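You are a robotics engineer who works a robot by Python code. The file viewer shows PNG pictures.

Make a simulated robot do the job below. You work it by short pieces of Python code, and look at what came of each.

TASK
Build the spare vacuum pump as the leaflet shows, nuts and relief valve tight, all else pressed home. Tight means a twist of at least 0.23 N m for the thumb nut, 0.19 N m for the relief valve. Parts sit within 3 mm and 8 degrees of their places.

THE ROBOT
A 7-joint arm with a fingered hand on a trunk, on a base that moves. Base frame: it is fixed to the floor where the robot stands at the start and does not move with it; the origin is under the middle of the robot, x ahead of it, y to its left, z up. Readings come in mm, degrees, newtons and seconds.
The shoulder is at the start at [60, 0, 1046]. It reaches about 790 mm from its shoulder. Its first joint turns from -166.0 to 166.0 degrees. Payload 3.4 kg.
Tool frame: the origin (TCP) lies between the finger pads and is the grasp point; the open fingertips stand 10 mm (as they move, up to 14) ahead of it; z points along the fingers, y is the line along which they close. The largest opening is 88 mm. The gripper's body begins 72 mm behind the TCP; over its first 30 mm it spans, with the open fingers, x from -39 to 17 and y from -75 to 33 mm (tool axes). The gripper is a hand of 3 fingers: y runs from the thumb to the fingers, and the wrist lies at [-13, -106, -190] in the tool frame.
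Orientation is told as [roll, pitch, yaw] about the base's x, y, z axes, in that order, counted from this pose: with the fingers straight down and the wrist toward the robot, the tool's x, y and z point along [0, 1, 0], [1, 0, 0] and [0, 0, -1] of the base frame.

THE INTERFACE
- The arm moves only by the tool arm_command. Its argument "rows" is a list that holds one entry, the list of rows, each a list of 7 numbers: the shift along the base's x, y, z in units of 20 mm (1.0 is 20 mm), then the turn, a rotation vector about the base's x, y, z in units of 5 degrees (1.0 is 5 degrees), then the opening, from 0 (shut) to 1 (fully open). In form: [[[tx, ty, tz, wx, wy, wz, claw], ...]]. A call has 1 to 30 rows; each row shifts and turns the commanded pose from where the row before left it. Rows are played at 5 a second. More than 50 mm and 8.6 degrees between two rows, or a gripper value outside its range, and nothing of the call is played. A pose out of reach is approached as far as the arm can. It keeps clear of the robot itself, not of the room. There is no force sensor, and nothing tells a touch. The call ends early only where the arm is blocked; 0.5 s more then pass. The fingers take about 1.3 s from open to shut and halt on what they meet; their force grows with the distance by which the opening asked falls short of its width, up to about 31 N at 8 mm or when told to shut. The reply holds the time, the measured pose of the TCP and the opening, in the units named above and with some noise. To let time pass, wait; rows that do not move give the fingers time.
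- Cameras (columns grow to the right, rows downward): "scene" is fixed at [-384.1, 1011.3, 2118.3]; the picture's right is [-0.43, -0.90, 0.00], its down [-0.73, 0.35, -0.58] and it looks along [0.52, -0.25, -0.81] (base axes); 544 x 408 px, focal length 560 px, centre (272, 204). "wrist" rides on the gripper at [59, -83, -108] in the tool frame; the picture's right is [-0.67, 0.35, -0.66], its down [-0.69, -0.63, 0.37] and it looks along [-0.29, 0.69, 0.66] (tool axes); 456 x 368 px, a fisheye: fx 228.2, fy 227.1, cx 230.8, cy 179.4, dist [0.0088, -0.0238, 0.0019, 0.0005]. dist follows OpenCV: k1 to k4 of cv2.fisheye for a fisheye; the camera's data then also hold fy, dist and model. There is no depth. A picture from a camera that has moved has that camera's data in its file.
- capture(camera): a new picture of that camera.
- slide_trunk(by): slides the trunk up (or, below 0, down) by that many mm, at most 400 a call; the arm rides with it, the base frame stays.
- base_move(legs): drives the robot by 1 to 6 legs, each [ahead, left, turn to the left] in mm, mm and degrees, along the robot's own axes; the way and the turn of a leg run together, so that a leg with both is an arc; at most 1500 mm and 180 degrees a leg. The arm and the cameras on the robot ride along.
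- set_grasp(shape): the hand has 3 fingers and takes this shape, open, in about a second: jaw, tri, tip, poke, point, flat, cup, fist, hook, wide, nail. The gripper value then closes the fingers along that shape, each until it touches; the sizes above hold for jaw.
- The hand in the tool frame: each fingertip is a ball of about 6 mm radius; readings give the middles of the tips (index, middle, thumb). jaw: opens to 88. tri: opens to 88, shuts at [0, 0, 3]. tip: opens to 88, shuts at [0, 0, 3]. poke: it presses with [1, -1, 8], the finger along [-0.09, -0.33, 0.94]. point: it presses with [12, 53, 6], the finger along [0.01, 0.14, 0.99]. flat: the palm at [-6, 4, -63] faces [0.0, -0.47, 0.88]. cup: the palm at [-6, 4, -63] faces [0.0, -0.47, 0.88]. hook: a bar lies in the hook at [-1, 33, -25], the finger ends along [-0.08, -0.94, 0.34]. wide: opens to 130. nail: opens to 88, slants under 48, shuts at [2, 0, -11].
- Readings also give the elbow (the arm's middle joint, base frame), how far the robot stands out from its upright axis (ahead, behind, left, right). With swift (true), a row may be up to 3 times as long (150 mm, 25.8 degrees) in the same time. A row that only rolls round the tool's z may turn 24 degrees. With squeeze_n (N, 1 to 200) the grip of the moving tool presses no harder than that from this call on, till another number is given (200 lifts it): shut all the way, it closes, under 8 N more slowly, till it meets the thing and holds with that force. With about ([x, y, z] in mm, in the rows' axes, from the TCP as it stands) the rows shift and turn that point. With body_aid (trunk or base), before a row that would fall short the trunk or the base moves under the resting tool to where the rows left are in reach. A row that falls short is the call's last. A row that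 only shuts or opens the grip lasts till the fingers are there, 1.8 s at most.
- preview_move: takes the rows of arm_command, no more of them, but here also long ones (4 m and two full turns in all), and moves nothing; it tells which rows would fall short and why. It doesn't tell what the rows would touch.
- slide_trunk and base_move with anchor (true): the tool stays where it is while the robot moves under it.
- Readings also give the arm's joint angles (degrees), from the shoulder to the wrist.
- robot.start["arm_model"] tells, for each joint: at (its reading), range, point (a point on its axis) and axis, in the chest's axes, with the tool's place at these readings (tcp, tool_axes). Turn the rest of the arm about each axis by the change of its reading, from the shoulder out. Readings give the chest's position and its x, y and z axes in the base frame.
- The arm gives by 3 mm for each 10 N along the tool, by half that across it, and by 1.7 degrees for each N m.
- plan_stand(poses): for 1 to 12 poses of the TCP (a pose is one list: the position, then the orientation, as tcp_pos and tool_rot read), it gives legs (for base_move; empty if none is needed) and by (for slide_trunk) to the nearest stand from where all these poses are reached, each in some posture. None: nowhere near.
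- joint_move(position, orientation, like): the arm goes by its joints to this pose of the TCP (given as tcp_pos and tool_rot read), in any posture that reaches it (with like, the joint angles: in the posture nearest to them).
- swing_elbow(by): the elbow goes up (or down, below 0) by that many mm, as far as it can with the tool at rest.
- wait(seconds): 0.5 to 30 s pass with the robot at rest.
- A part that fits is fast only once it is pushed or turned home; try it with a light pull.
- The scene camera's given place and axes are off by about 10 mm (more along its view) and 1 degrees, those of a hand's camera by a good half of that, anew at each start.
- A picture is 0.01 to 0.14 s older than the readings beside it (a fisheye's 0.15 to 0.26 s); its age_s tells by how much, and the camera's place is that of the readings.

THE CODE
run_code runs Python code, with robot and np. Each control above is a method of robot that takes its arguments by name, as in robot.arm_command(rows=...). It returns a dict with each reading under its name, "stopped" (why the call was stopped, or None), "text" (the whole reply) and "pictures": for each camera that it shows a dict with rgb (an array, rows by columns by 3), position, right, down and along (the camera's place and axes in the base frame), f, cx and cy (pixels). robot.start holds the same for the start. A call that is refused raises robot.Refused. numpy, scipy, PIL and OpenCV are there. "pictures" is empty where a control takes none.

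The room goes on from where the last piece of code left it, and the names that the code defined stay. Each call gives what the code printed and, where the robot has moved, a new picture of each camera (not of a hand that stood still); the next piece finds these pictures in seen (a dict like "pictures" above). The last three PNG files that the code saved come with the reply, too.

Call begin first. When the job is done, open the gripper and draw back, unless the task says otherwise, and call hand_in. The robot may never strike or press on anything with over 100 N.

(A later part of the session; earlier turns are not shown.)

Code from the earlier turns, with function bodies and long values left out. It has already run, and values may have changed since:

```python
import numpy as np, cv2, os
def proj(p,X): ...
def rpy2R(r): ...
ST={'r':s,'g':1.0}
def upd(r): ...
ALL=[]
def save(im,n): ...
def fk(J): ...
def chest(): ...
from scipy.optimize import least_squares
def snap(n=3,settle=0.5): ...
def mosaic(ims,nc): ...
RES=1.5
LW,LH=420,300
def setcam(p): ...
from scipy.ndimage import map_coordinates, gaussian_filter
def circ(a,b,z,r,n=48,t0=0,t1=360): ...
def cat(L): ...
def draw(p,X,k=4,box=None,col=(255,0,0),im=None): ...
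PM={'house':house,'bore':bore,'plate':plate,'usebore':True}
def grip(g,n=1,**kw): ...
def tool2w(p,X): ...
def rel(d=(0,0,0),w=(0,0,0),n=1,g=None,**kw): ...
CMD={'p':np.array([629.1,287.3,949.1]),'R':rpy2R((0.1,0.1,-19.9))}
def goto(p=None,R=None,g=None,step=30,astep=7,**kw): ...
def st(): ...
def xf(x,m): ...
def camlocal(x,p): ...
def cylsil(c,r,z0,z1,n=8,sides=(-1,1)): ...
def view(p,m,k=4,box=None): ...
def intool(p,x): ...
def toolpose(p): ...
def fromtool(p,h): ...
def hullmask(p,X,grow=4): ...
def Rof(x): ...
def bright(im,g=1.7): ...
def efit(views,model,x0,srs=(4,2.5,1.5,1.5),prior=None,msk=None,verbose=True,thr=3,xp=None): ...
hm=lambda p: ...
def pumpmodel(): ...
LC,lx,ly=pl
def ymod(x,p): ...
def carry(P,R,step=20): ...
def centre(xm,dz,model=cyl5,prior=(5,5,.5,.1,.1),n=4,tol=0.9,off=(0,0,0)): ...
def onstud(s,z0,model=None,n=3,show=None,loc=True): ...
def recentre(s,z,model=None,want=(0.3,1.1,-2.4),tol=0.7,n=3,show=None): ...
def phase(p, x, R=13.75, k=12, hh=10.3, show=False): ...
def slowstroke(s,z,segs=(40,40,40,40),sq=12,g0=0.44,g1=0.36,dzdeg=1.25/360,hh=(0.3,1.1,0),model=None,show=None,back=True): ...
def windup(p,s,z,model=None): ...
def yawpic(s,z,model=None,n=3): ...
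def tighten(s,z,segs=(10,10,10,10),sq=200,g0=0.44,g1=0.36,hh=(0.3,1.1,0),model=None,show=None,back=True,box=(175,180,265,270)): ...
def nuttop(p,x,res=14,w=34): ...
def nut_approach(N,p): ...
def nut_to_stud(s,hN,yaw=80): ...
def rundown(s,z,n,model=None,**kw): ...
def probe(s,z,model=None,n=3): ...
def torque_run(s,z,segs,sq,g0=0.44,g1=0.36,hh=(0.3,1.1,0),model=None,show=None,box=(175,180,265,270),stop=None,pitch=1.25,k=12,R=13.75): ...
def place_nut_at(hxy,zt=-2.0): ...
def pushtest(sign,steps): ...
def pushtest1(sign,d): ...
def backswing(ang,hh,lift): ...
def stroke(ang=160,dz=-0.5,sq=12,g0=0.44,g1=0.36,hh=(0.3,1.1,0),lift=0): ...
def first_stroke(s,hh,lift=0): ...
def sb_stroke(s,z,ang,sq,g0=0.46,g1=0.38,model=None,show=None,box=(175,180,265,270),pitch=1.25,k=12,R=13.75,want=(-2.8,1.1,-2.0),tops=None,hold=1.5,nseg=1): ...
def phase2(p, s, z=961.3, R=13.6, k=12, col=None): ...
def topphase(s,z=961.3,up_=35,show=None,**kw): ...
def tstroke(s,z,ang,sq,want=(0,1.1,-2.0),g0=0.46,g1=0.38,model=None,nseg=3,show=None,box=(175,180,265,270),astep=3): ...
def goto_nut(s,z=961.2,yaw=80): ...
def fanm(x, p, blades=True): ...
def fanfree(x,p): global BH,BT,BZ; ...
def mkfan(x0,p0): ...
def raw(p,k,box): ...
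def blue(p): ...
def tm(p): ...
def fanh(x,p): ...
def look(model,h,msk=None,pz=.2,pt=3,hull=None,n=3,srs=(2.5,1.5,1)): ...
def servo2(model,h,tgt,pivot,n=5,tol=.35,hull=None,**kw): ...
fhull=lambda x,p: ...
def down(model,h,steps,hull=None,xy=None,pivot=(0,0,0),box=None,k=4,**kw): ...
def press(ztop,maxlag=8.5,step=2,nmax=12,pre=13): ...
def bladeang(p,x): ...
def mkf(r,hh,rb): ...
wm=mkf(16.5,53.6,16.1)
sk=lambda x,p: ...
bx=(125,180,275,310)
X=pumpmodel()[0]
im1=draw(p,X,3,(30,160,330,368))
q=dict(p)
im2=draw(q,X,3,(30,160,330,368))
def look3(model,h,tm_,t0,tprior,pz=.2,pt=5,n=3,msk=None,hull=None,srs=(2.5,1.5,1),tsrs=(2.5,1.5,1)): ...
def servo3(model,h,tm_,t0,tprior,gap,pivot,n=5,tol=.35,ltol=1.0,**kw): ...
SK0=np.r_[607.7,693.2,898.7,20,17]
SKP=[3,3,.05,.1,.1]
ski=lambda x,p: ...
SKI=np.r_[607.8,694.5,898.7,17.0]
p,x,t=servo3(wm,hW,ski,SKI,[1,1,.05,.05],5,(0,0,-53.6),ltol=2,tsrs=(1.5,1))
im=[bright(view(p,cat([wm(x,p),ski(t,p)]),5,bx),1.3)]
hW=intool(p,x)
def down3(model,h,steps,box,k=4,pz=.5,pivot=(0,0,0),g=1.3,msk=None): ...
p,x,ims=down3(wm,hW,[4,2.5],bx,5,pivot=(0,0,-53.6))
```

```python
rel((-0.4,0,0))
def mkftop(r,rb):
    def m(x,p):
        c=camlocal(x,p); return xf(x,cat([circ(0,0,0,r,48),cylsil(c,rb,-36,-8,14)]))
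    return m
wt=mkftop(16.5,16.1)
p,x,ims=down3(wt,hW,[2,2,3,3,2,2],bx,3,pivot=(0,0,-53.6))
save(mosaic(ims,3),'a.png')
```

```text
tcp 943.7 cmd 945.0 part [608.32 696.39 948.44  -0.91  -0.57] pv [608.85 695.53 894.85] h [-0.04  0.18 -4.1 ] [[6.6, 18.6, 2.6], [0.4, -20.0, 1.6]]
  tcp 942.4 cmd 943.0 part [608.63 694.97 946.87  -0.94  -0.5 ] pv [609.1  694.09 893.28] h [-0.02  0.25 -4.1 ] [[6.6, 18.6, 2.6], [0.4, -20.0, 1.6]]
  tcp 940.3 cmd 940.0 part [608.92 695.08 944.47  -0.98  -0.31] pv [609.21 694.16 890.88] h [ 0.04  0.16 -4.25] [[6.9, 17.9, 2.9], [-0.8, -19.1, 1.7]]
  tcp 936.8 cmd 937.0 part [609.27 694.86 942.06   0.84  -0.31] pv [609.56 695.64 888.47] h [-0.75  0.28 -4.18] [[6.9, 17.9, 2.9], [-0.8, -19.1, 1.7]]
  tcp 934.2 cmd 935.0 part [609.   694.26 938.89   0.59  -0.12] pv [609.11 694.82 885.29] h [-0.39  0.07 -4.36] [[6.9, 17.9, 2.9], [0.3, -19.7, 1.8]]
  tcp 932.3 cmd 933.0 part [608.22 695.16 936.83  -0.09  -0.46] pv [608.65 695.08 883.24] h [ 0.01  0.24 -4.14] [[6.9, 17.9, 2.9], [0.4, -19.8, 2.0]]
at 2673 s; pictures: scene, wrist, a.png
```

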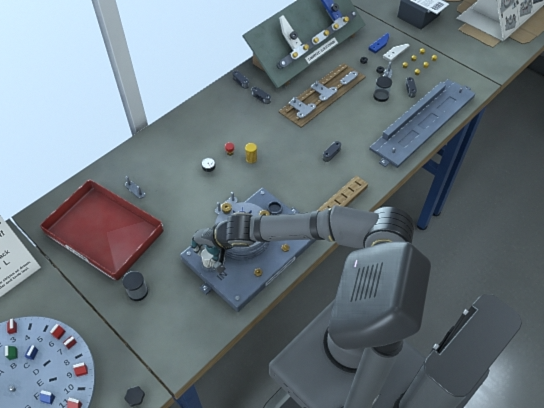

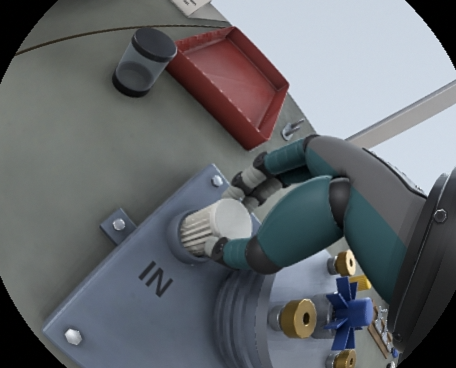

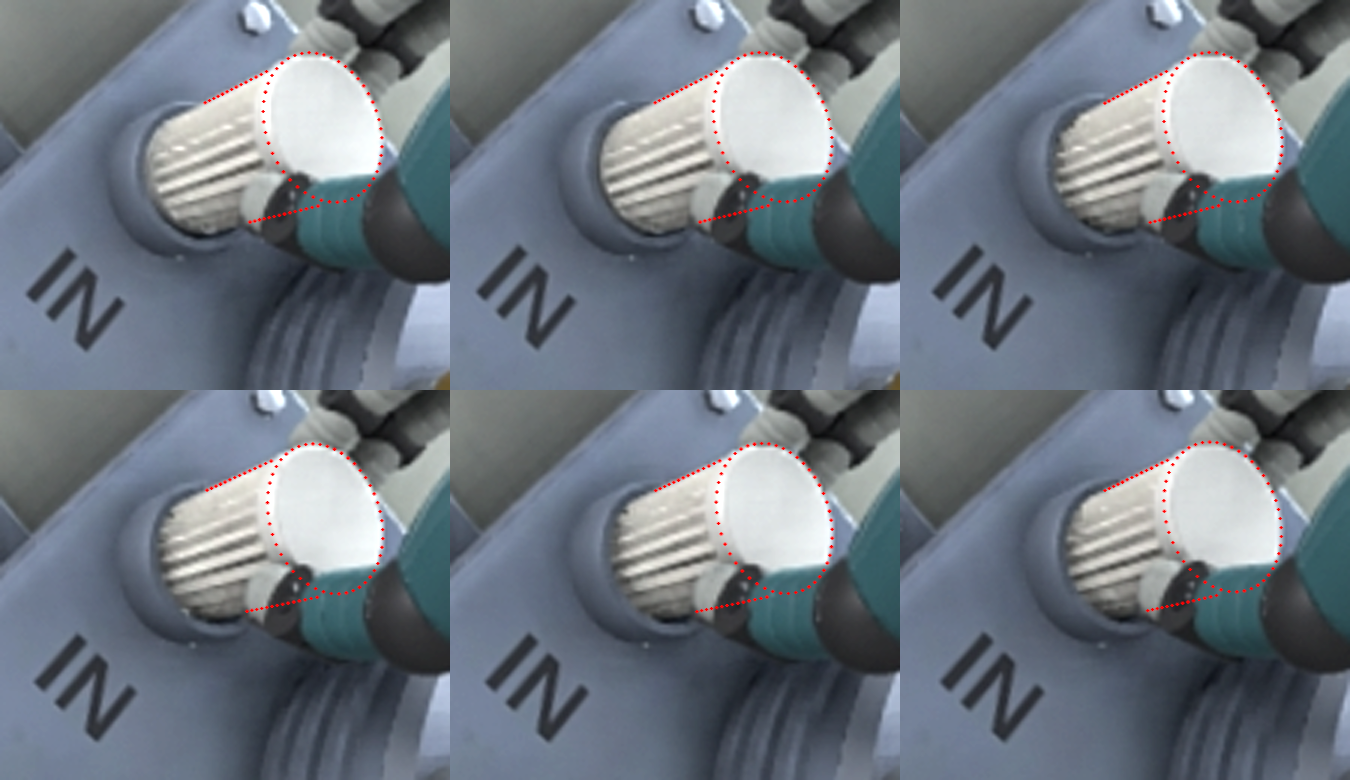

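```python
p,x,ims=down3(wt,hW,[1.5,1.5,1.5,1.5],bx,3,pivot=(0,0,-53.6))
print('pull')
p,x,ims2=down3(wt,intool(p,x),[-5,-1.5,-1.5],bx,3,pivot=(0,0,-53.6))
save(mosaic(ims[1:]+ims2,3),'a.png')
```

```text
tcp 931.9 cmd 931.5 part [608.11 695.05 936.71   0.14  -0.94] pv [608.99 695.18 883.11] h [-0.3   0.25 -4.39] [[6.9, 17.9, 2.9], [-0.3, -20.0, 2.9]]
  tcp 932.1 cmd 930.0 part [607.25 695.33 936.55  -2.2   -6.41] pv [613.23 693.27 883.33] h [ 0.23 -0.73 -4.48] [[6.9, 17.9, 2.9], [-0.3, -20.0, 2.9]]
  tcp 931.8 cmd 928.5 part [607.54 695.21 936.78  -2.29  -6.27] pv [613.39 693.07 883.54] h [ 0.37 -0.36 -4.6 ] [[6.9, 17.9, 2.9], [-0.3, -20.0, 2.9]]
  tcp 931.9 cmd 927.0 part [607.98 695.57 936.63  -2.36  -6.82] pv [614.34 693.36 883.46] h [ 0.07 -0.29 -4.59] [[6.9, 17.9, 2.9], [-0.3, -20.0, 2.9]]
pull
  tcp 931.7 cmd 932.0 part [608.24 695.41 936.65   0.07  -0.67] pv [608.87 695.48 883.06] h [-0.35  0.12 -4.61] [[6.9, 17.9, 2.9], [-0.3, -20.0, 2.9]]
  tcp 932.7 cmd 933.5 part [607.8  696.21 937.91   0.37  -0.6 ] pv [608.36 696.56 884.31] h [-0.27 -0.08 -4.55] [[6.9, 17.9, 2.9], [-0.3, -20.0, 2.9]]
  tcp 934.1 cmd 935.0 part [606.53 694.79 939.09  -2.11  -6.05] pv [612.17 692.82 885.83] h [ 0.75 -1.59 -4.64] [[8.1, 19.1, 2.5], [-0.3, -20.0, 2.9]]
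at 2680 s; pictures: scene, wrist, a.png
```

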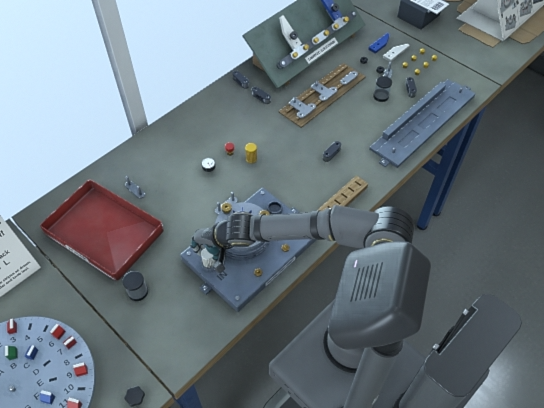

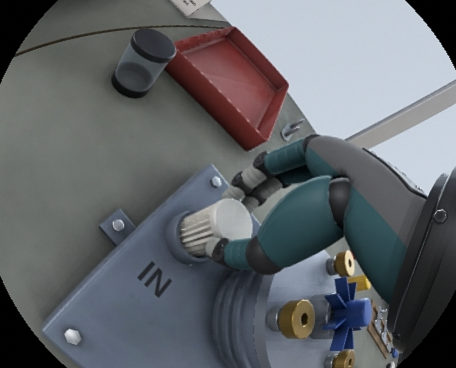

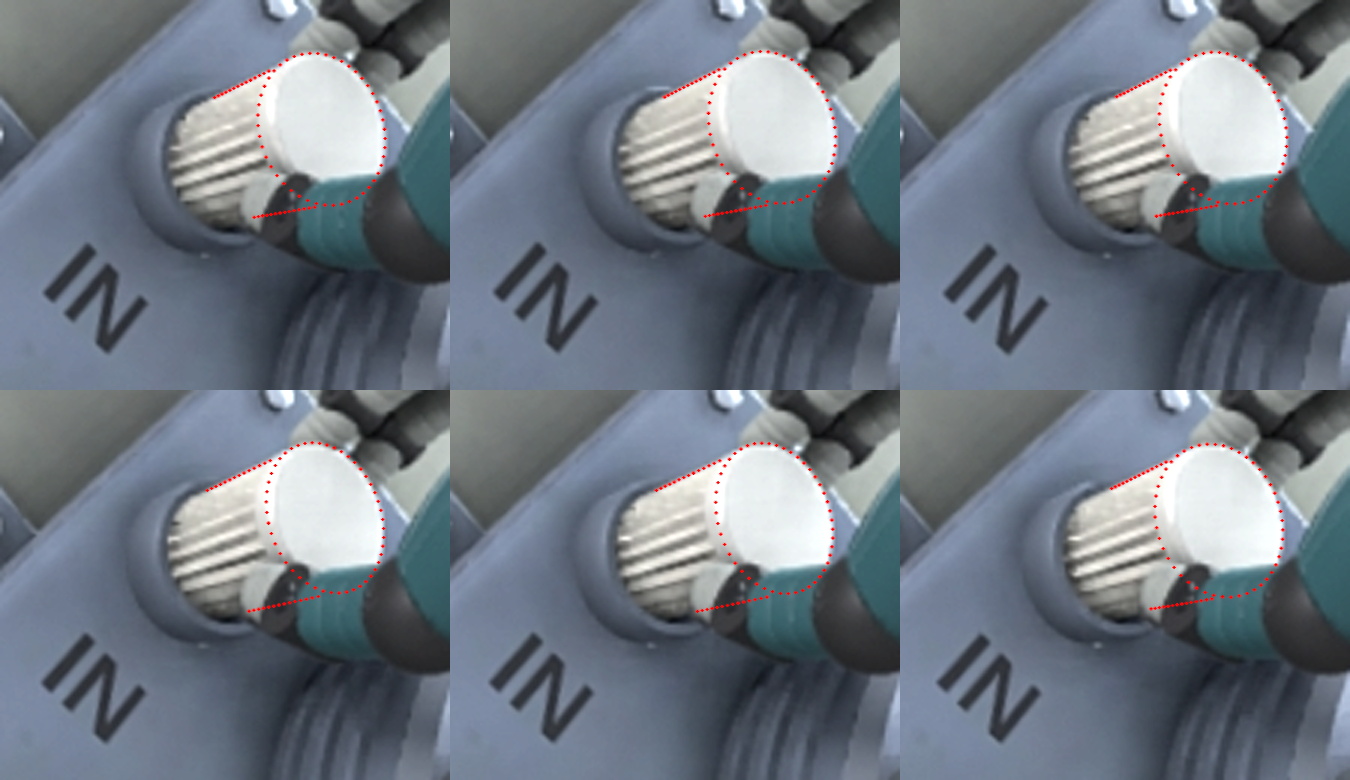

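```python
def shift(p,q,m):
    a=cv2.cvtColor(p['rgb'],cv2.COLOR_RGB2GRAY).astype(np.float32); b=cv2.cvtColor(q['rgb'],cv2.COLOR_RGB2GRAY).astype(np.float32)
    a=cv2.GaussianBlur(a,(0,0),.8); b=cv2.GaussianBlur(b,(0,0),.8); vv,uu=np.nonzero(m); A_=a[vv,uu]; A_=(A_-A_.mean())/A_.std()
    def f(d):
        B_=map_coordinates(b,[vv+d[1],uu+d[0]],order=1); return (B_-B_.mean())/B_.std()-A_
    best=min(((np.sum(f((i,j))**2),i,j) for i in range(-6,7) for j in range(-6,7)))
    return least_squares(f,np.array(best[1:],float)+.01).x
def ringmask(p,c,r0,r1,z0,z1):
    t=np.radians(np.arange(0,360,2)); m=np.zeros((368,456),np.uint8)
    for r in np.arange(r0,r1+.1,.5):
        for z in np.linspace(z0,z1,8):
            uv=proj(p,np.c_[c[0]+r*np.cos(t),c[1]+r*np.sin(t),0*t+z]).round().astype(int); m[uv[:,1].clip(0,367),uv[:,0].clip(0,455)]=1
    return cv2.morphologyEx(m,cv2.MORPH_CLOSE,np.ones((3,3)))
q0=ALL[-3]
mS=ringmask(q0,(608,694.7),17.5,21,885,898.7)*(hullmask(q0,xf(np.r_[608,694.7,936.7,0,0,0],cat([circ(0,0,0,16),circ(0,0,-38,16)]))[0],1)>0)
mT=ringmask(q0,(608,694.7),14,17,934,936.7)*(tm(q0)>0); mT[:,232:]=0
for q in ALL[-7:]: print(round(q['tp'][2],1),shift(q0,q,mS),shift(q0,q,mT))
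print('expected per mm camera rise',proj(q0,np.array([608,694.7,897.7]))-proj(q0,np.array([608,694.7,898.7])),proj(q0,np.array([608,694.7,935.7]))-proj(q0,np.array([608,694.7,936.7])))
im=q0['rgb'].copy(); im[mS>0,0]=200; im[mT>0,1]=0; save(raw({'rgb':im},5,bx),'a.png')
```

```text
931.9 [-0.25 -0.12] [-0.15 -0.1 ]
932.1 [0.43 0.  ] [ 0.25 -0.2 ]
931.8 [ 0.49 -0.4 ] [ 0.56 -0.51]
931.9 [ 0.69 -0.06] [ 0.77 -0.29]
931.7 [-0.  0.] [-0. -0.]
932.7 [-0.7   0.05] [0.01 0.18]
934.1 [-1.46  0.28] [-0.05  0.15]
expected per mm camera rise [-0.74  0.25] [-1.05  0.37]
at 2680 s; pictures: a.png
```

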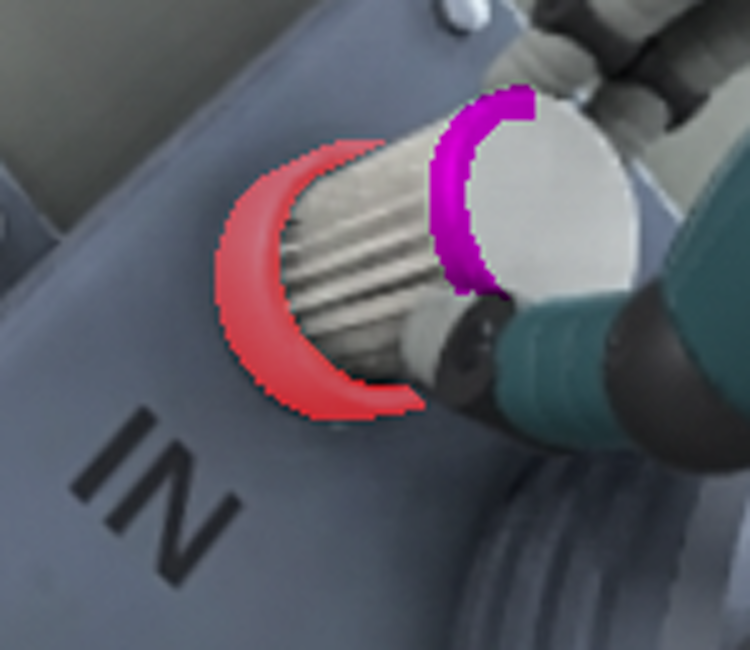

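```python
rel((0,0,-4),n=2); grip(0.55,3); rel((0,0,40),n=4)
upd(robot.set_grasp(shape='poke')); ST['g']=1.0
p=snap(3); t=efit([p],sk,np.r_[608,694.5,898.7,20,17],prior=[3,3,.05,.05,.05],msk=hullmask(p,xf(np.r_[608,694.7,936.7,0,0,0],cat([circ(0,0,0,16),circ(0,0,-38,16)]))[0],2),srs=(1.5,1))
x=efit([p],wt,np.r_[t[:2],936.7,0,0,0],prior=[.1,.1,3,.3,.3,.01],msk=hm); p_b=p
d=x[:3]-tool2w(p,np.array([1.8,0,8.])); print(d); rel((d[0],d[1],0))
q=press(936.7,maxlag=11,step=2,nmax=12)
p=snap(3); t=efit([p],sk,np.r_[608,694.5,898.7,20,17],prior=[3,3,.05,.05,.05],msk=hullmask(p,xf(np.r_[608,694.7,936.7,0,0,0],cat([circ(0,0,0,16),circ(0,0,-38,16)]))[0],2),srs=(1.5,1))
x=efit([p],wt,np.r_[t[:2],936.7,0,0,0],prior=[.1,.1,3,.3,.3,.01],msk=hm)
save(np.hstack([raw(p_b,4,bx),raw(q,4,bx),view(p,cat([wt(x,p),sk(t,p)]),4,bx)]),'a.png')
```

```text
fit [607.33 694.4  898.7   19.99  17.  ] n 25 med 0.08
  fit [607.63 694.99 936.77   0.88  -0.49  -0.  ] n 79 med 0.34
[  0.65  -3.51 -25.74]
  cmd 947.7 tcp [608.  692.5 947.5] tip [ 2.4 -0.5  1.8] tipw [607.1 694.8 945.7] None
  cmd 945.7 tcp [607.6 692.5 945.2] tip [ 2.4 -0.5  1.8] tipw [606.7 694.7 943.4] None
  cmd 943.7 tcp [607.7 692.4 945.1] tip [ 2.  -0.3  1.4] tipw [607.  694.4 943.7] None
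  cmd 941.7 tcp [607.6 692.4 944.8] tip [ 2.  -0.3  1.4] tipw [606.9 694.3 943.4] None
  cmd 939.7 tcp [609.8 692.5 945.1] tip [ 1.7 -0.4  2.4] tipw [609.2 694.1 942.7] None
  cmd 937.7 tcp [609.2 692.5 945.6] tip [ 1.7 -0.4  2.4] tipw [608.5 694.1 943.2] None
  cmd 935.7 tcp [609.6 693.5 945. ] tip [1.6 0.8 1.7] tipw [610.1 695.3 943.3] None
  cmd 933.7 tcp [609.6 692.5 945.4] tip [ 1.7 -1.   2.2] tipw [608.4 694.  943.2] None
  fit [608.   693.72 898.7   19.99  17.  ] n 21 med 0.08
  fit [607.79 693.59 936.01  -0.16  -0.43  -0.  ] n 81 med 0.23
at 2699 s; pictures: scene, wrist, a.png
```

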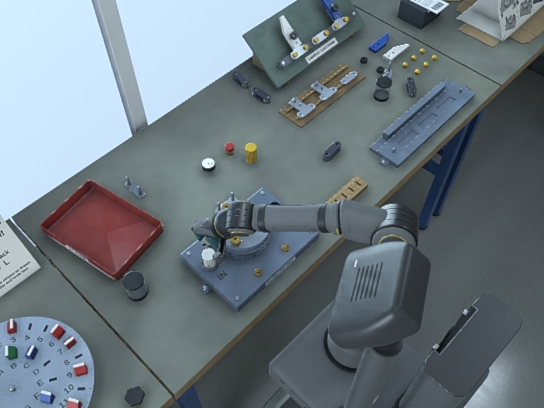

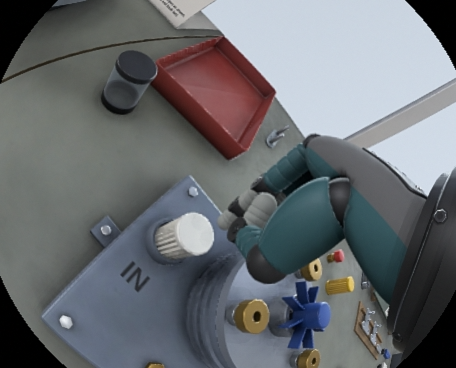

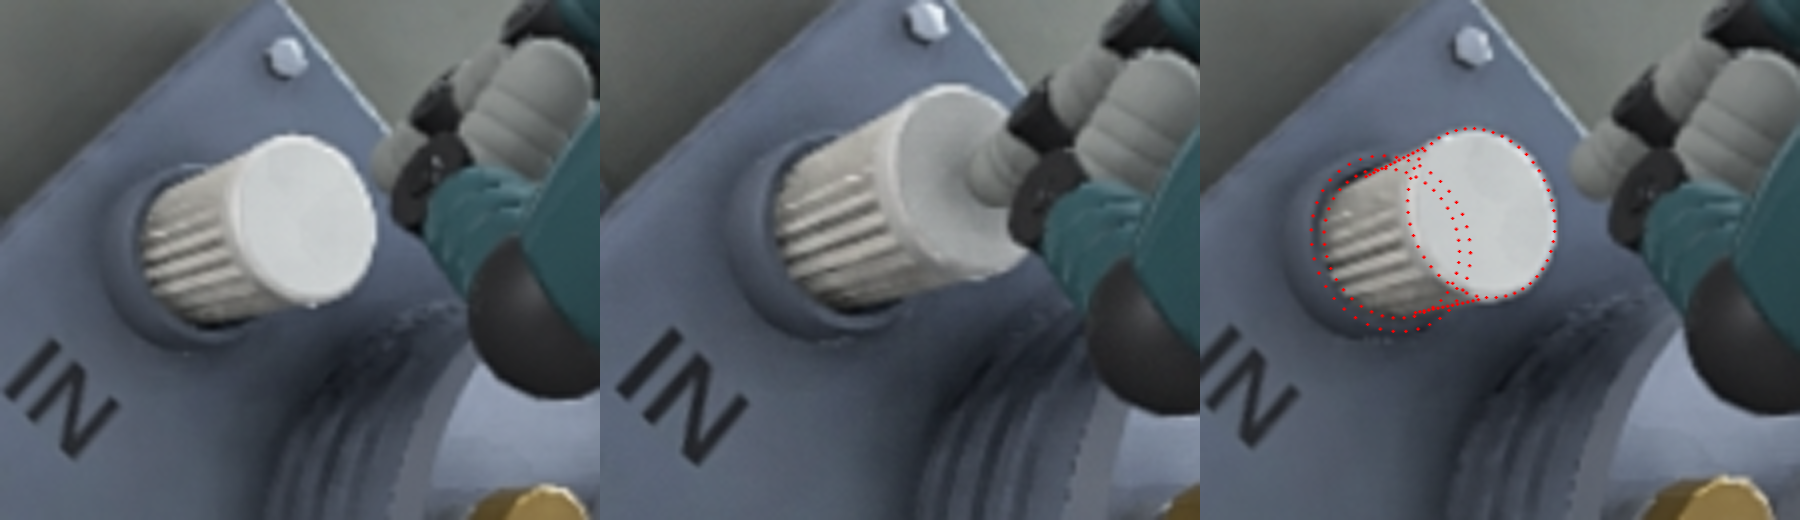

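```python
upd(robot.set_grasp(shape='tri')); grip(0.55,2)
p,xx=centre(np.r_[x[:2],936.5,0,0,0],-7,model=wt,prior=(5,5,.2,.1,.1,.01))
grip(0.42,2); grip(0,1,squeeze_n=10); grip(0,3); st()
q0=snap(3); c=xx[:2]
mS=ringmask(q0,c,17.5,21,885,898.7)*(hullmask(q0,xf(np.r_[c,936.7,0,0,0],cat([circ(0,0,0,16),circ(0,0,-38,16)]))[0],1)>0)
mT=ringmask(q0,c,14,17,934,936.7)*(tm(q0)>0); mT[:,232:]=0
print(round(q0['tp'][2],1),round(CMD['p'][2],1))
for i in range(4):
    rel((0,0,.8)); q=snap(2); print(round(q['tp'][2],1),round(CMD['p'][2],1),shift(q0,q,mS),shift(q0,q,mT),q['tips'][[0,2]].tolist())
```

```text
part [607.32 693.8  936.66] d [ -1.26   2.4  -38.86] tips [[7.5, 30.1, 4.2], [0.6, -30.4, 2.1]]
  part [607.03 694.12 936.85] d [ 0.77 -0.01  0.86] tips [[7.5, 30.1, 4.2], [0.6, -30.4, 2.1]]
t 2707.3 pos [607.42 694.03 931.2 ] err [-0.13  0.82 -1.64] rpy [0.  0.  9.9] w 26.0 tri J [98.3, 16.2, 124.5, 123.0, -38.6, 34.7, 38.6] tips [[6.9, 17.5, 3.8], [-6.6, 18.4, 3.1], [0.7, -21.3, 1.9]]
931.2 932.8
931.2 933.6 [-0.81  1.29] [-0.11  0.03] [[6.9, 17.5, 3.8], [0.7, -21.3, 1.9]]
933.6 934.4 [-2.22  2.1 ] [-0.07  0.04] [[6.9, 17.5, 3.8], [0.7, -21.3, 1.9]]
933.7 935.2 [-1.95  2.21] [-0.09  0.02] [[6.9, 17.5, 3.8], [0.7, -21.3, 1.9]]
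935.8 936.0 [-2.71  2.37] [-0.09  0.02] [[6.9, 17.5, 3.8], [0.7, -21.3, 1.9]]
at 2712 s; pictures: scene, wrist
```

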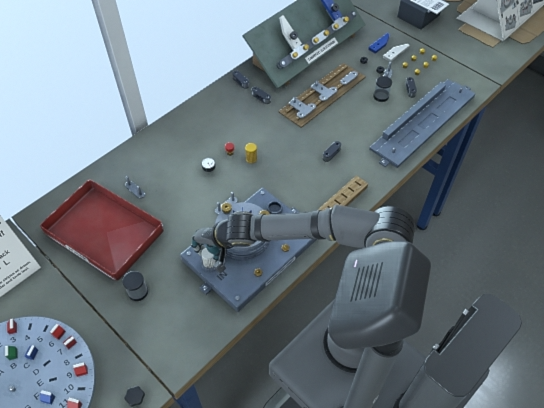

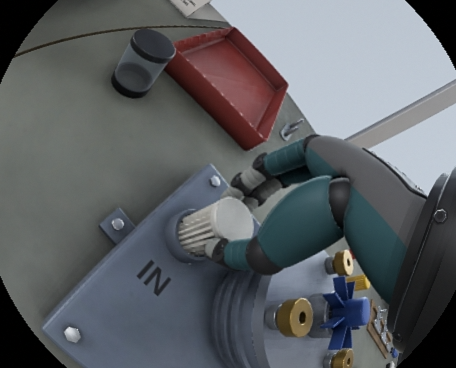

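```python
rel((0,0,-6),n=3); upd(robot.wait(seconds=.5)); st(); rel((0,0,1.5)); grip(0.55,3); rel((0,0,40),n=4)
ids=[i for i,q in enumerate(ALL) if i>len(ALL)-80 and np.hypot(*(q['tp'][:2]-[608,576]))<5 and 979<q['tp'][2]<984 and q['w']<22]; print(ids)
qs=[ALL[i] for i in ids[-4:]]; q0=qs[0]; c=(608.3,575.8)
mS=ringmask(q0,c,19,22,940,959)*(blue(q0)['fl'][...,0]<90); mS[:,195:]=0; mS=cv2.erode(mS.astype(np.uint8),np.ones((3,3)))
mT=ringmask(q0,c,10,13,975,984)*(tm(q0)>0)
for q in qs: print(round(q['tp'][2],1),shift(q0,q,mS),shift(q0,q,mT))
im=q0['rgb'].copy(); im[mS>0,0]=200; im[mT>0,1]=0; save(raw({'rgb':im},5,bx),'a.png')
```

```text
t 2713.2 pos [607.89 693.85 928.7 ] err [ 0.34  0.65 -1.34] rpy [0.  0.  9.9] w 25.4 tri J [97.8, 15.8, 123.8, 122.8, -38.2, 34.4, 38.4] tips [[6.9, 17.5, 3.8], [-7.0, 18.0, 3.2], [0.2, -20.3, 2.3]]
[827, 828, 829, 830, 841, 842, 843, 844]
980.6 [0. 0.] [-0.  0.]
980.6 [ 0. -0.] [-0. -0.]
982.0 [-0.58  0.27] [-0.9  0.3]
982.3 [-0.87  0.72] [-1.28  0.89]
at 2717 s; pictures: scene, wrist, a.png
```

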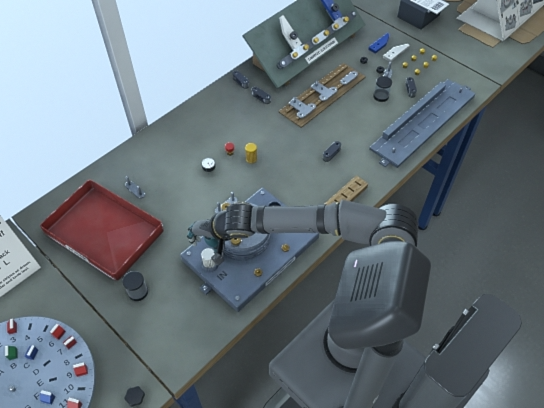

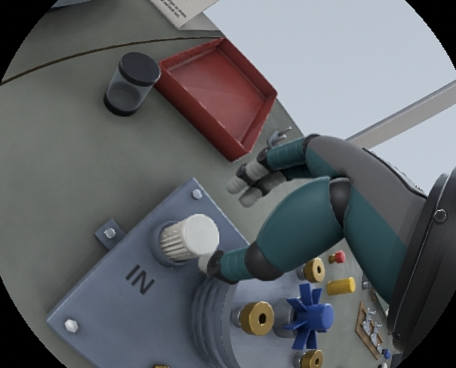

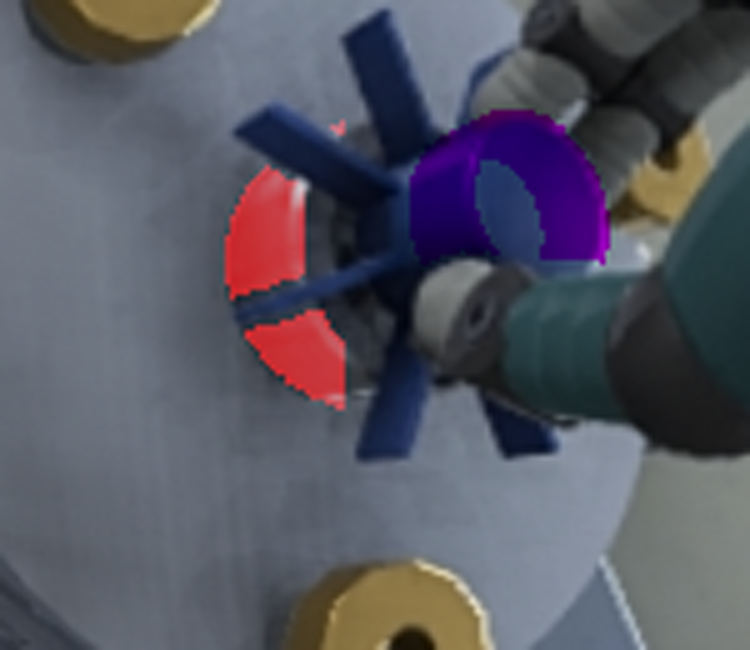

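```python
print(LC,lx,ly,LW,LH,RES)
c=[]
for i,q in enumerate(ALL[:200]):
    d=LC-q['position']; r=np.linalg.norm(d); 
    if r<520 and d@q['along']/r>0.6: c.append((i,int(r),round(float(d@q['along']/r),2)))
print(c)
```

```text
[880.03 420.11 984.79] [ 0.19 -0.98 -0.  ] [-0.49 -0.09 -0.87] 420 300 1.5
[(1, 326, 0.92), (2, 243, 0.96), (3, 206, 0.84), (4, 220, 0.69), (5, 205, 0.74), (6, 231, 0.96), (11, 479, 0.86), (12, 428, 0.94), (13, 513, 0.99), (14, 294, 0.92), (15, 294, 0.89), (16, 306, 0.87), (17, 325, 0.84), (18, 318, 0.86), (19, 291, 0.84), (20, 308, 0.86), (21, 309, 0.87), (22, 354, 0.91), (23, 362, 0.88), (24, 385, 0.7), (25, 452, 0.9), (26, 424, 0.92), (28, 438, 0.64), (30, 299, 0.73), (31, 366, 0.89), (32, 465, 0.85), (35, 370, 0.88), (36, 420, 0.82), (37, 388, 0.79), (38, 428, 0.96), (39, 428, 0.96), (40, 428, 0.96), (41, 428, 0.96), (42, 349, 0.65), (43, 321, 0.6), (44, 320, 0.6), (45, 319, 0.6), (46, 319, 0.61), (47, 319, 0.61), (48, 320, 0.61), (49, 319, 0.61), (50, 319, 0.61), (51, 319, 0.61), (53, 330, 0.66), (54, 329, 0.66), (55, 329, 0.66), (56, 359, 0.71), (57, 359, 0.71), (58, 359, 0.71), (59, 359, 0.71), (60, 330, 0.6), (68, 428, 0.92), (69, 427, 0.91), (70, 422, 0.9), (71, 419, 0.89), (72, 417, 0.88), (73, 416, 0.88), (74, 414, 0.87), (75, 412, 0.86), (76, 409, 0.84), (77, 409, 0.84), (78, 420, 0.89), (79, 425, 0.88), (80, 429, 0.89), (83, 507, 0.85), (84, 486, 0.72), (90, 323, 0.6), (91, 443, 0.87), (92, 440, 0.86), (93, 445, 0.89), (94, 395, 0.92), (95, 395, 0.92), (96, 285, 0.64), (97, 285, 0.64), (98, 285, 0.64), (99, 285, 0.64), (100, 285, 0.64), (101, 285, 0.64), (102, 285, 0.64), (103, 342, 0.87), (104, 449, 0.89), (105, 447, 0.89), (106, 448, 0.89), (107, 448, 0.88), (108, 447, 0.88), (109, 444, 0.86), (110, 453, 0.9), (111, 377, 0.87), (112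, 416, 0.78), (113, 389, 0.75), (114, 436, 0.95), (115, 436, 0.95), (116, 436, 0.95), (117, 436, 0.95), (118, 402, 0.81), (119, 402, 0.81), (120, 401, 0.8), (121, 395, 0.81), (122, 408, 0.88), (125, 366, 0.91), (126, 356, 0.9), (127, 418, 0.9), (128, 416, 0.89), (129, 415, 0.88), (130, 415, 0.88), (131, 414, 0.88), (132, 422, 0.92), (135, 333, 0.79), (137, 399, 0.75), (138, 394, 0.74), (139, 392, 0.74), (140, 392, 0.74), (141, 391, 0.73), (142, 401, 0.77), (145, 330, 0.78), (147, 386, 0.84), (148, 387, 0.83), (149, 385, 0.82), (150, 383, 0.82), (151, 382, 0.82), (152, 392, 0.85), (155, 387, 0.95), (156, 385, 0.92), (169, 384, 0.95), (170, 383, 0.92), (171, 392, 0.69), (172, 390, 0.69), (173, 388, 0.68), (174, 381, 0.93), (175, 383, 0.67), (176, 378, 0.66), (177, 378, 0.65), (178, 376, 0.65), (179, 376, 0.65), (180, 386, 0.69), (181, 359, 0.63), (182, 369, 0.87), (183, 317, 0.75), (184, 336, 0.64), (185, 360, 0.85), (186, 395, 0.82), (189, 358, 0.63), (190, 368, 0.86), (191, 349, 0.71), (192, 348, 0.7), (193, 348, 0.7), (194, 358, 0.69), (195, 362, 0.7)]
at 2717 s; pictures: none, as the robot has not moved
```

View /workdir/runs/start0/c.png

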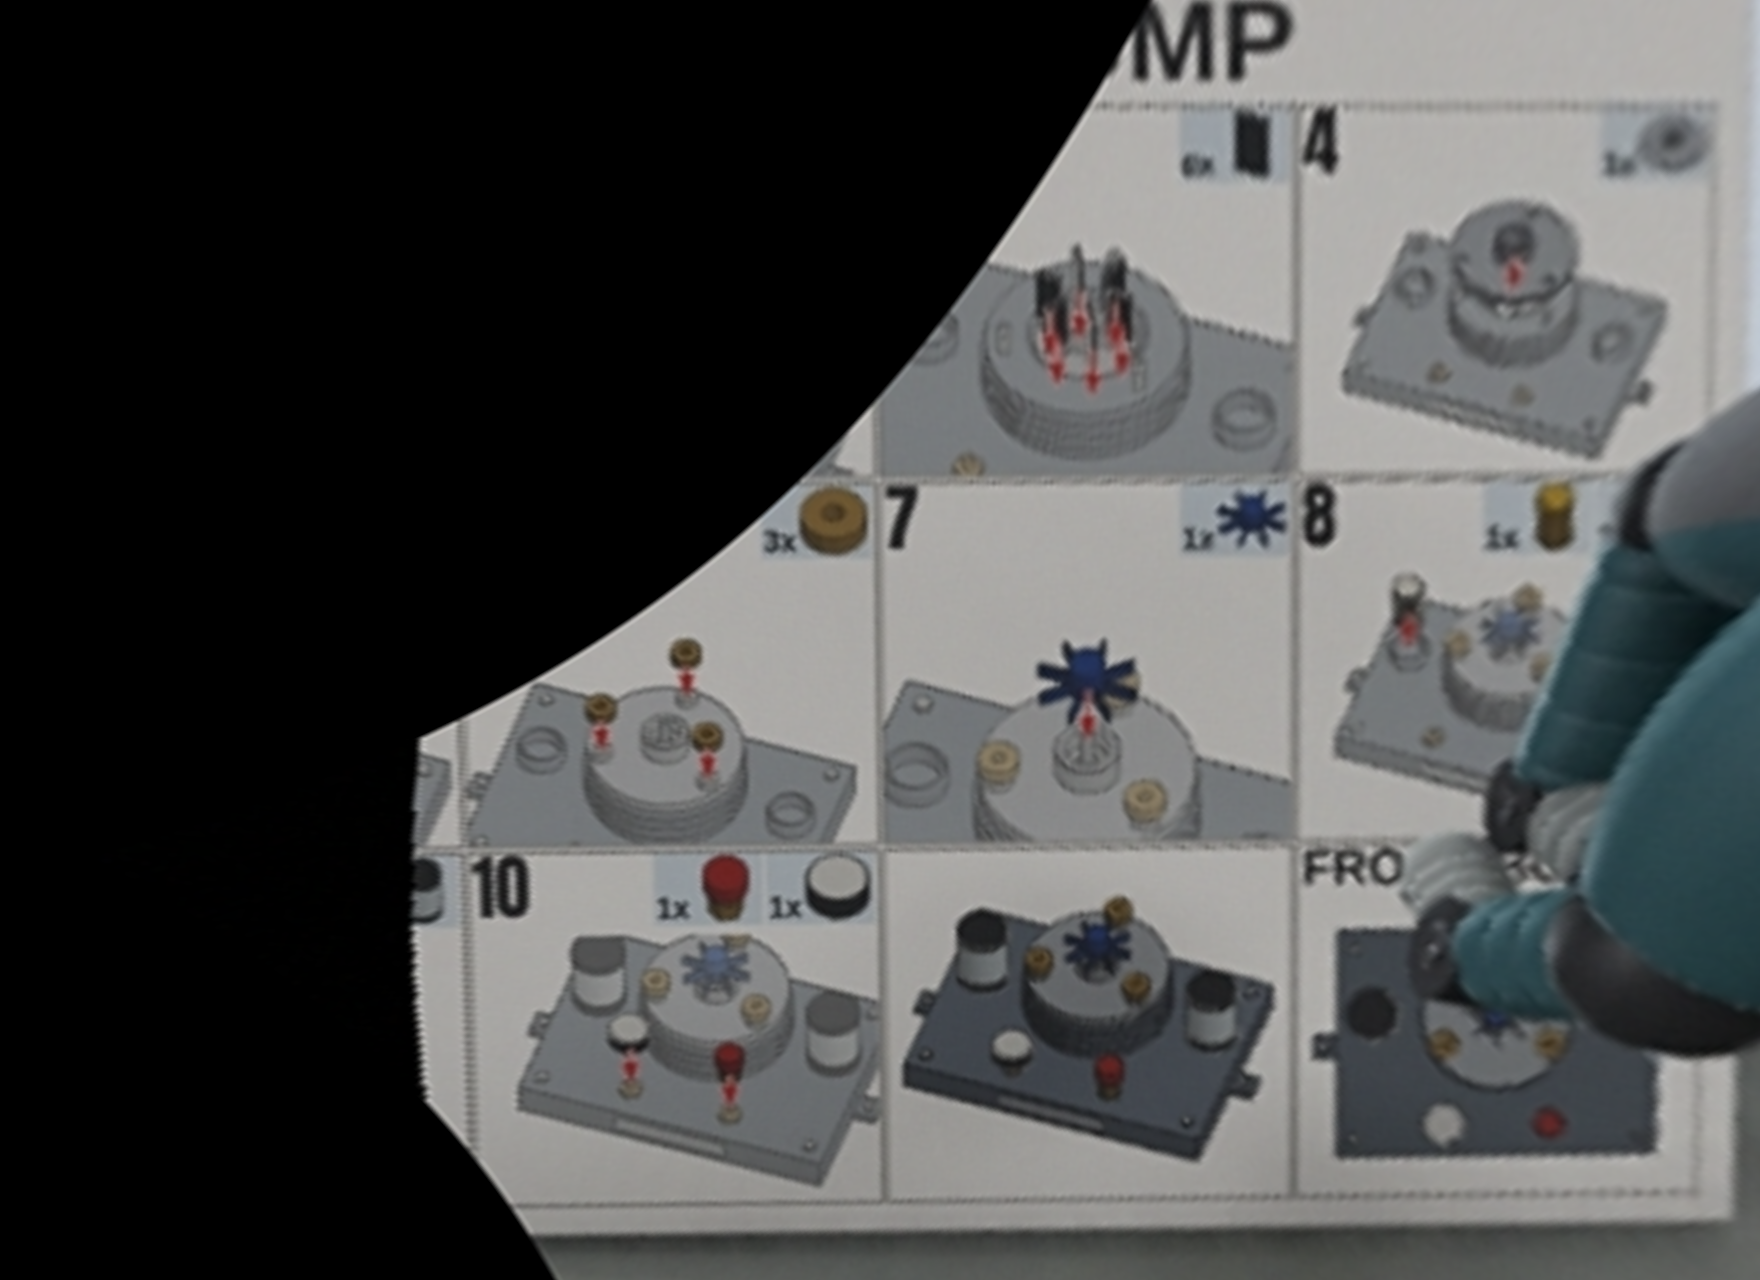

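```python
def filtfit(p,c,z=936.5,model=None):
    t=efit([p],sk,np.r_[c,898.7,20,17],prior=[3,3,.05,.05,.05],msk=hullmask(p,xf(np.r_[c,z,0,0,0],cat([circ(0,0,0,16),circ(0,0,-38,16)]))[0],2),srs=(1.5,1))
    x=efit([p],model or wt,np.r_[t[:2],z,0,0,0],prior=[.1,.1,3,.3,.3,.01],msk=hm); return t,x
upd(robot.set_grasp(shape='poke')); ST['g']=1.0
p=snap(3); t,x=filtfit(p,(607.8,694.2))
d=x[:3]-tool2w(p,np.array([1.8,0,8.])); print(d); rel((d[0]-.7,d[1],0))
q=press(936.7,maxlag=12,step=3,nmax=12)
p=snap(3); t,x=filtfit(p,(607.8,694.2))
save(np.hstack([raw(q,4,bx),view(p,cat([wt(x,p),sk(t,p)]),4,bx)]),'a.png')
```

```text
fit [607.85 693.96 898.7   19.99  17.  ] n 25 med 0.08
  fit [608.06 694.44 937.1    0.39  -0.41  -0.  ] n 81 med 0.18
[  0.4   -2.58 -26.19]
  cmd 946.7 tcp [606.5 693.  946.1] tip [2.1 0.7 2.6] tipw [606.8 695.2 943.5] None
  cmd 943.7 tcp [607.  693.2 945.7] tip [2.1 0.  1.8] tipw [606.7 695.3 943.9] None
  cmd 940.7 tcp [608.2 692.  946.4] tip [2.1 0.  1.8] tipw [607.8 694.1 944.6] None
  cmd 937.7 tcp [608.2 691.9 946. ] tip [ 2.2 -1.1  1.6] tipw [606.8 693.9 944.4] None
  cmd 934.7 tcp [607.2 692.1 944.9] tip [ 2.2 -1.1  1.6] tipw [605.8 694.1 943.3] None
  cmd 931.7 tcp [607.7 692.2 945.2] tip [ 2.2 -1.1  1.6] tipw [606.3 694.2 943.6] None
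  fit [607.98 694.57 898.7   19.98  17.  ] n 25 med 0.11
  fit [608.18 694.96 938.13   0.39  -0.34   0.  ] n 80 med 0.15
at 2730 s; pictures: scene, wrist, a.png
```

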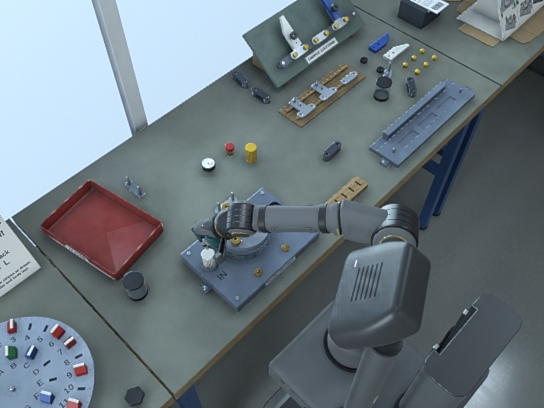

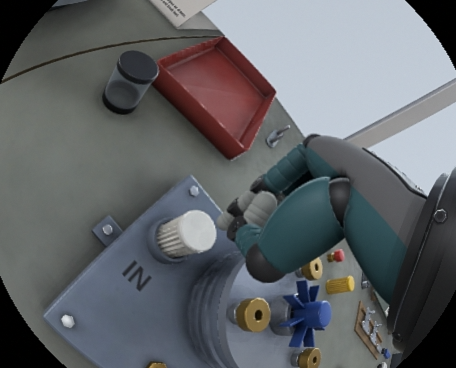

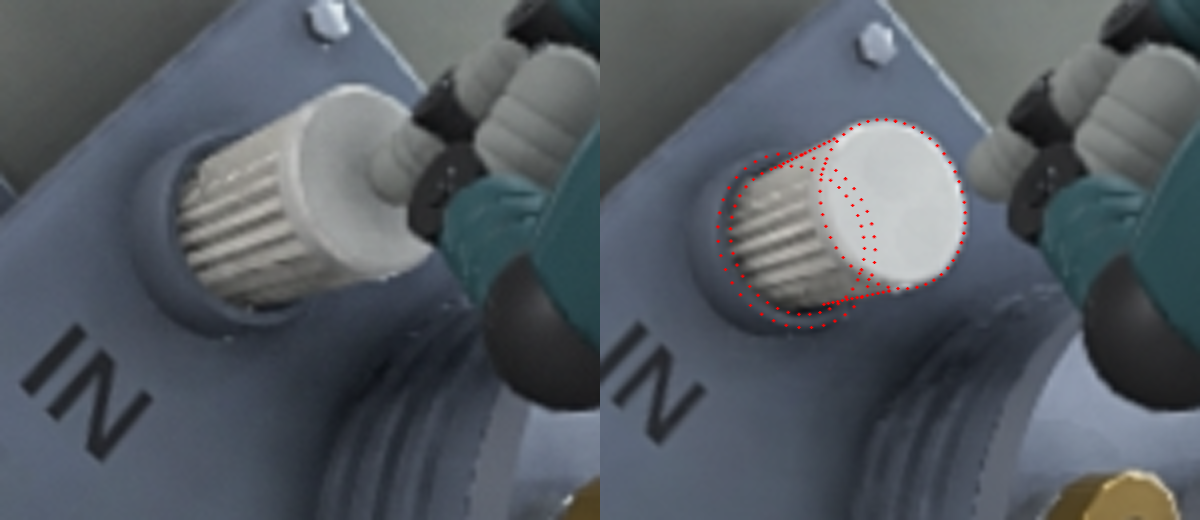

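```python
OBS={'house':((608,576),72,962),'fan':((608,576),33,985),'in':((608,694),25,950),'out':((608,459),25,950),'link':((645,165),40,880),'jar1':((680,865),25,916),'gauge':((503,625),20,925),'valve':((504,526),15,925)}
def armclear(J=None,ch=None):
    c,C=ch or chest(); a,b,pts,ax=fk(ST['r']['joint angles'] if J is None else J); W=c+pts@C.T
    segs=[(W[1],W[2],55),(W[2],W[3],48),(W[3],W[4],48),(W[4],W[5],40),(W[5],W[6],42)]
    out={}
    for P,Q,r in segs:
        for t in np.linspace(0,1,15):
            X=P+t*(Q-P)
            for k,(cxy,R,z) in OBS.items(): out[k]=min(out.get(k,1e9),np.hypot(max(0,np.hypot(*(X[:2]-cxy))-R),max(0,X[2]-z))-r)
            out['table']=min(out.get('table',1e9),np.hypot(max(0,435-X[0]),X[2]-851)-r)
            out['plate']=min(out.get('plate',1e9),np.linalg.norm([max(0,476-X[0],X[0]-688),max(0,425-X[1]),max(0,X[2]-888)])-r)
    return {k:round(float(v)) for k,v in out.items()}
goto((*CMD['p'][:2],1040)); upd(robot.set_grasp(shape='tri')); grip(0.55,1)
carry((700,480,1040),rpy2R((0,0,-10)))
carry((798,358,1000),rpy2R((0,0,-20)))
carry((798,358,940),rpy2R((0,0,-20)))
p=snap(3); st()
xy_=efit([p],ymod,np.r_[798,358,905.3,16,53.8,15.6],prior=[6,6,.3,.5,.3,.5],msk=hm)
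save(bright(view(p,ymod(xy_,p),6),1.),'a.png')
```

```text
J [ 78.  22.  83.  87. -32.  54.  17.] clear 147 fan
J [ 45.  49.  59.  47. -50.  63.  15.] clear 162 fan
J [ 50.  49.  56.  60. -51.  53.  20.] clear 138 out
t 2740.8 pos [797.75 359.59 940.2 ] err [-0.25  1.59  0.2 ] rpy [  0.1  -0.2 -20.1] w 48.6 tri J [50.3, 49.3, 57.8, 60.4, -52.3, 53.0, 21.1] tips [[6.8, 29.8, 4.0], [-6.8, 28.9, 3.0], [-0.1, -30.9, 2.9]]
  fit [802.46 358.77 905.34  16.53  53.79  16.05] n 75 med 0.1
at 2741 s; pictures: scene, wrist, a.png
```

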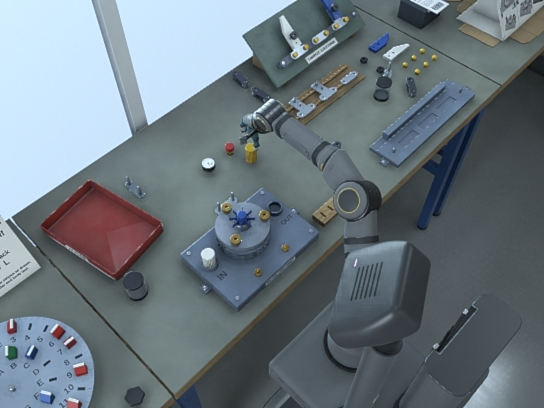

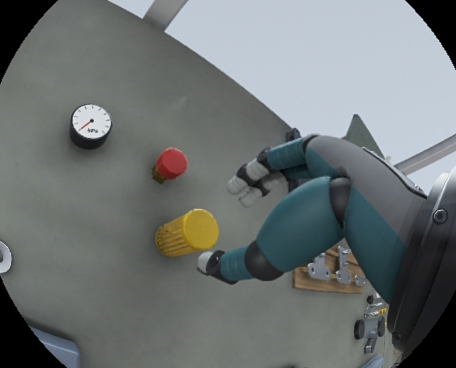

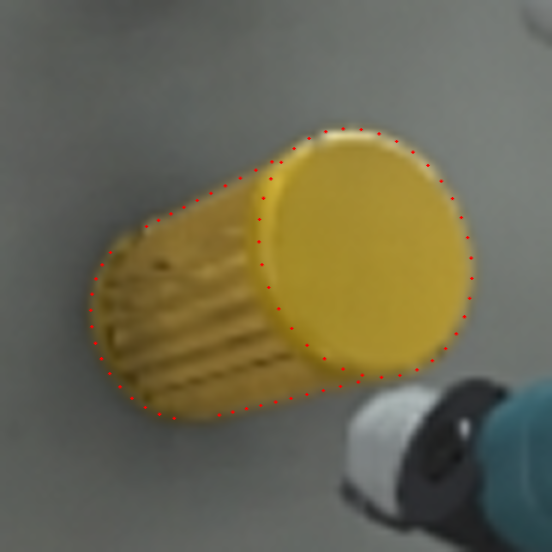

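```python
p,x=centre(np.r_[xy_[:3],0,0,0],-7,model=wm,prior=(5,5,.2,.1,.1,.01))
grip(0.42,2); grip(0,1,squeeze_n=10); grip(0,3); st()
p=snap(3); x=efit([p],wm,x,prior=[5,5,.2,2,2,.01],msk=tm); hY=intool(p,x); print(hY[0])
rel((0,0,12),n=3); p=snap(3); x=efit([p],wm,fromtool(p,hY),prior=[5,5,.2,5,5,.01],msk=tm); print(intool(p,x)[0]); st()
im=[view(p,wm(x,p),5,bx)]
if np.linalg.norm(intool(p,x)[0]-hY[0])<2:
    hY=intool(p,x); goto((*CMD['p'][:2],990),step=15)
    carry((640,430,1000),rpy2R((0,0,-20))); carry((608.3,459.2,985),rpy2R((0,0,-20)))
    p,x,t=look3(wm,hY,ski,np.r_[608.3,459.2,898.7,17],[3,3,.05,.1]); print(x,t)
    im.append(bright(view(p,cat([wm(x,p),ski(t,p)]),5,bx),1.3))
save(np.hstack(im),'a.png')
```

```text
part [802.35 358.73 905.32] d [  5.6   -1.42 -38.74] tips [[6.8, 29.8, 4.0], [-0.1, -30.9, 2.9]]
  part [801.82 358.55 905.1 ] d [-0.2   0.42 -0.16] tips [[6.8, 29.8, 4.0], [-0.1, -30.9, 2.9]]
t 2746.1 pos [802.6  357.14 900.7 ] err [-1.    0.56 -0.56] rpy [  0.1  -0.2 -20.1] w 25.6 tri J [49.7, 51.5, 54.8, 63.2, -53.8, 47.9, 23.3] tips [[7.0, 19.1, 2.1], [-7.2, 18.8, 3.0], [0.2, -20.0, 3.5]]
  fit [803.46 357.79 905.13   0.52   0.78   0.  ] n 73 med 0.1
[ 0.14  0.7  -3.66]
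  fit [804.04 356.58 917.19   2.31   0.2   -0.03] n 76 med 0.2
[-1.23  0.78 -3.65]
t 2748.5 pos [803.52 357.33 914.  ] err [-0.08  0.75  0.74] rpy [  0.1  -0.2 -20.1] w 25.6 tri J [49.3, 51.1, 55.2, 61.4, -53.0, 49.6, 22.1] tips [[7.0, 19.1, 2.1], [-7.2, 18.8, 3.0], [0.2, -20.0, 3.5]]
J [124.  13. 113. 106. -22.  44.  16.] clear 140 out
J [130.  24. 127. 116. -38.  46.  31.] clear 120 fan
[608.85 460.28 989.     2.62   1.43   0.01] [608.57 459.   898.7   17.12]
at 2754 s; pictures: scene, wrist, a.png
```

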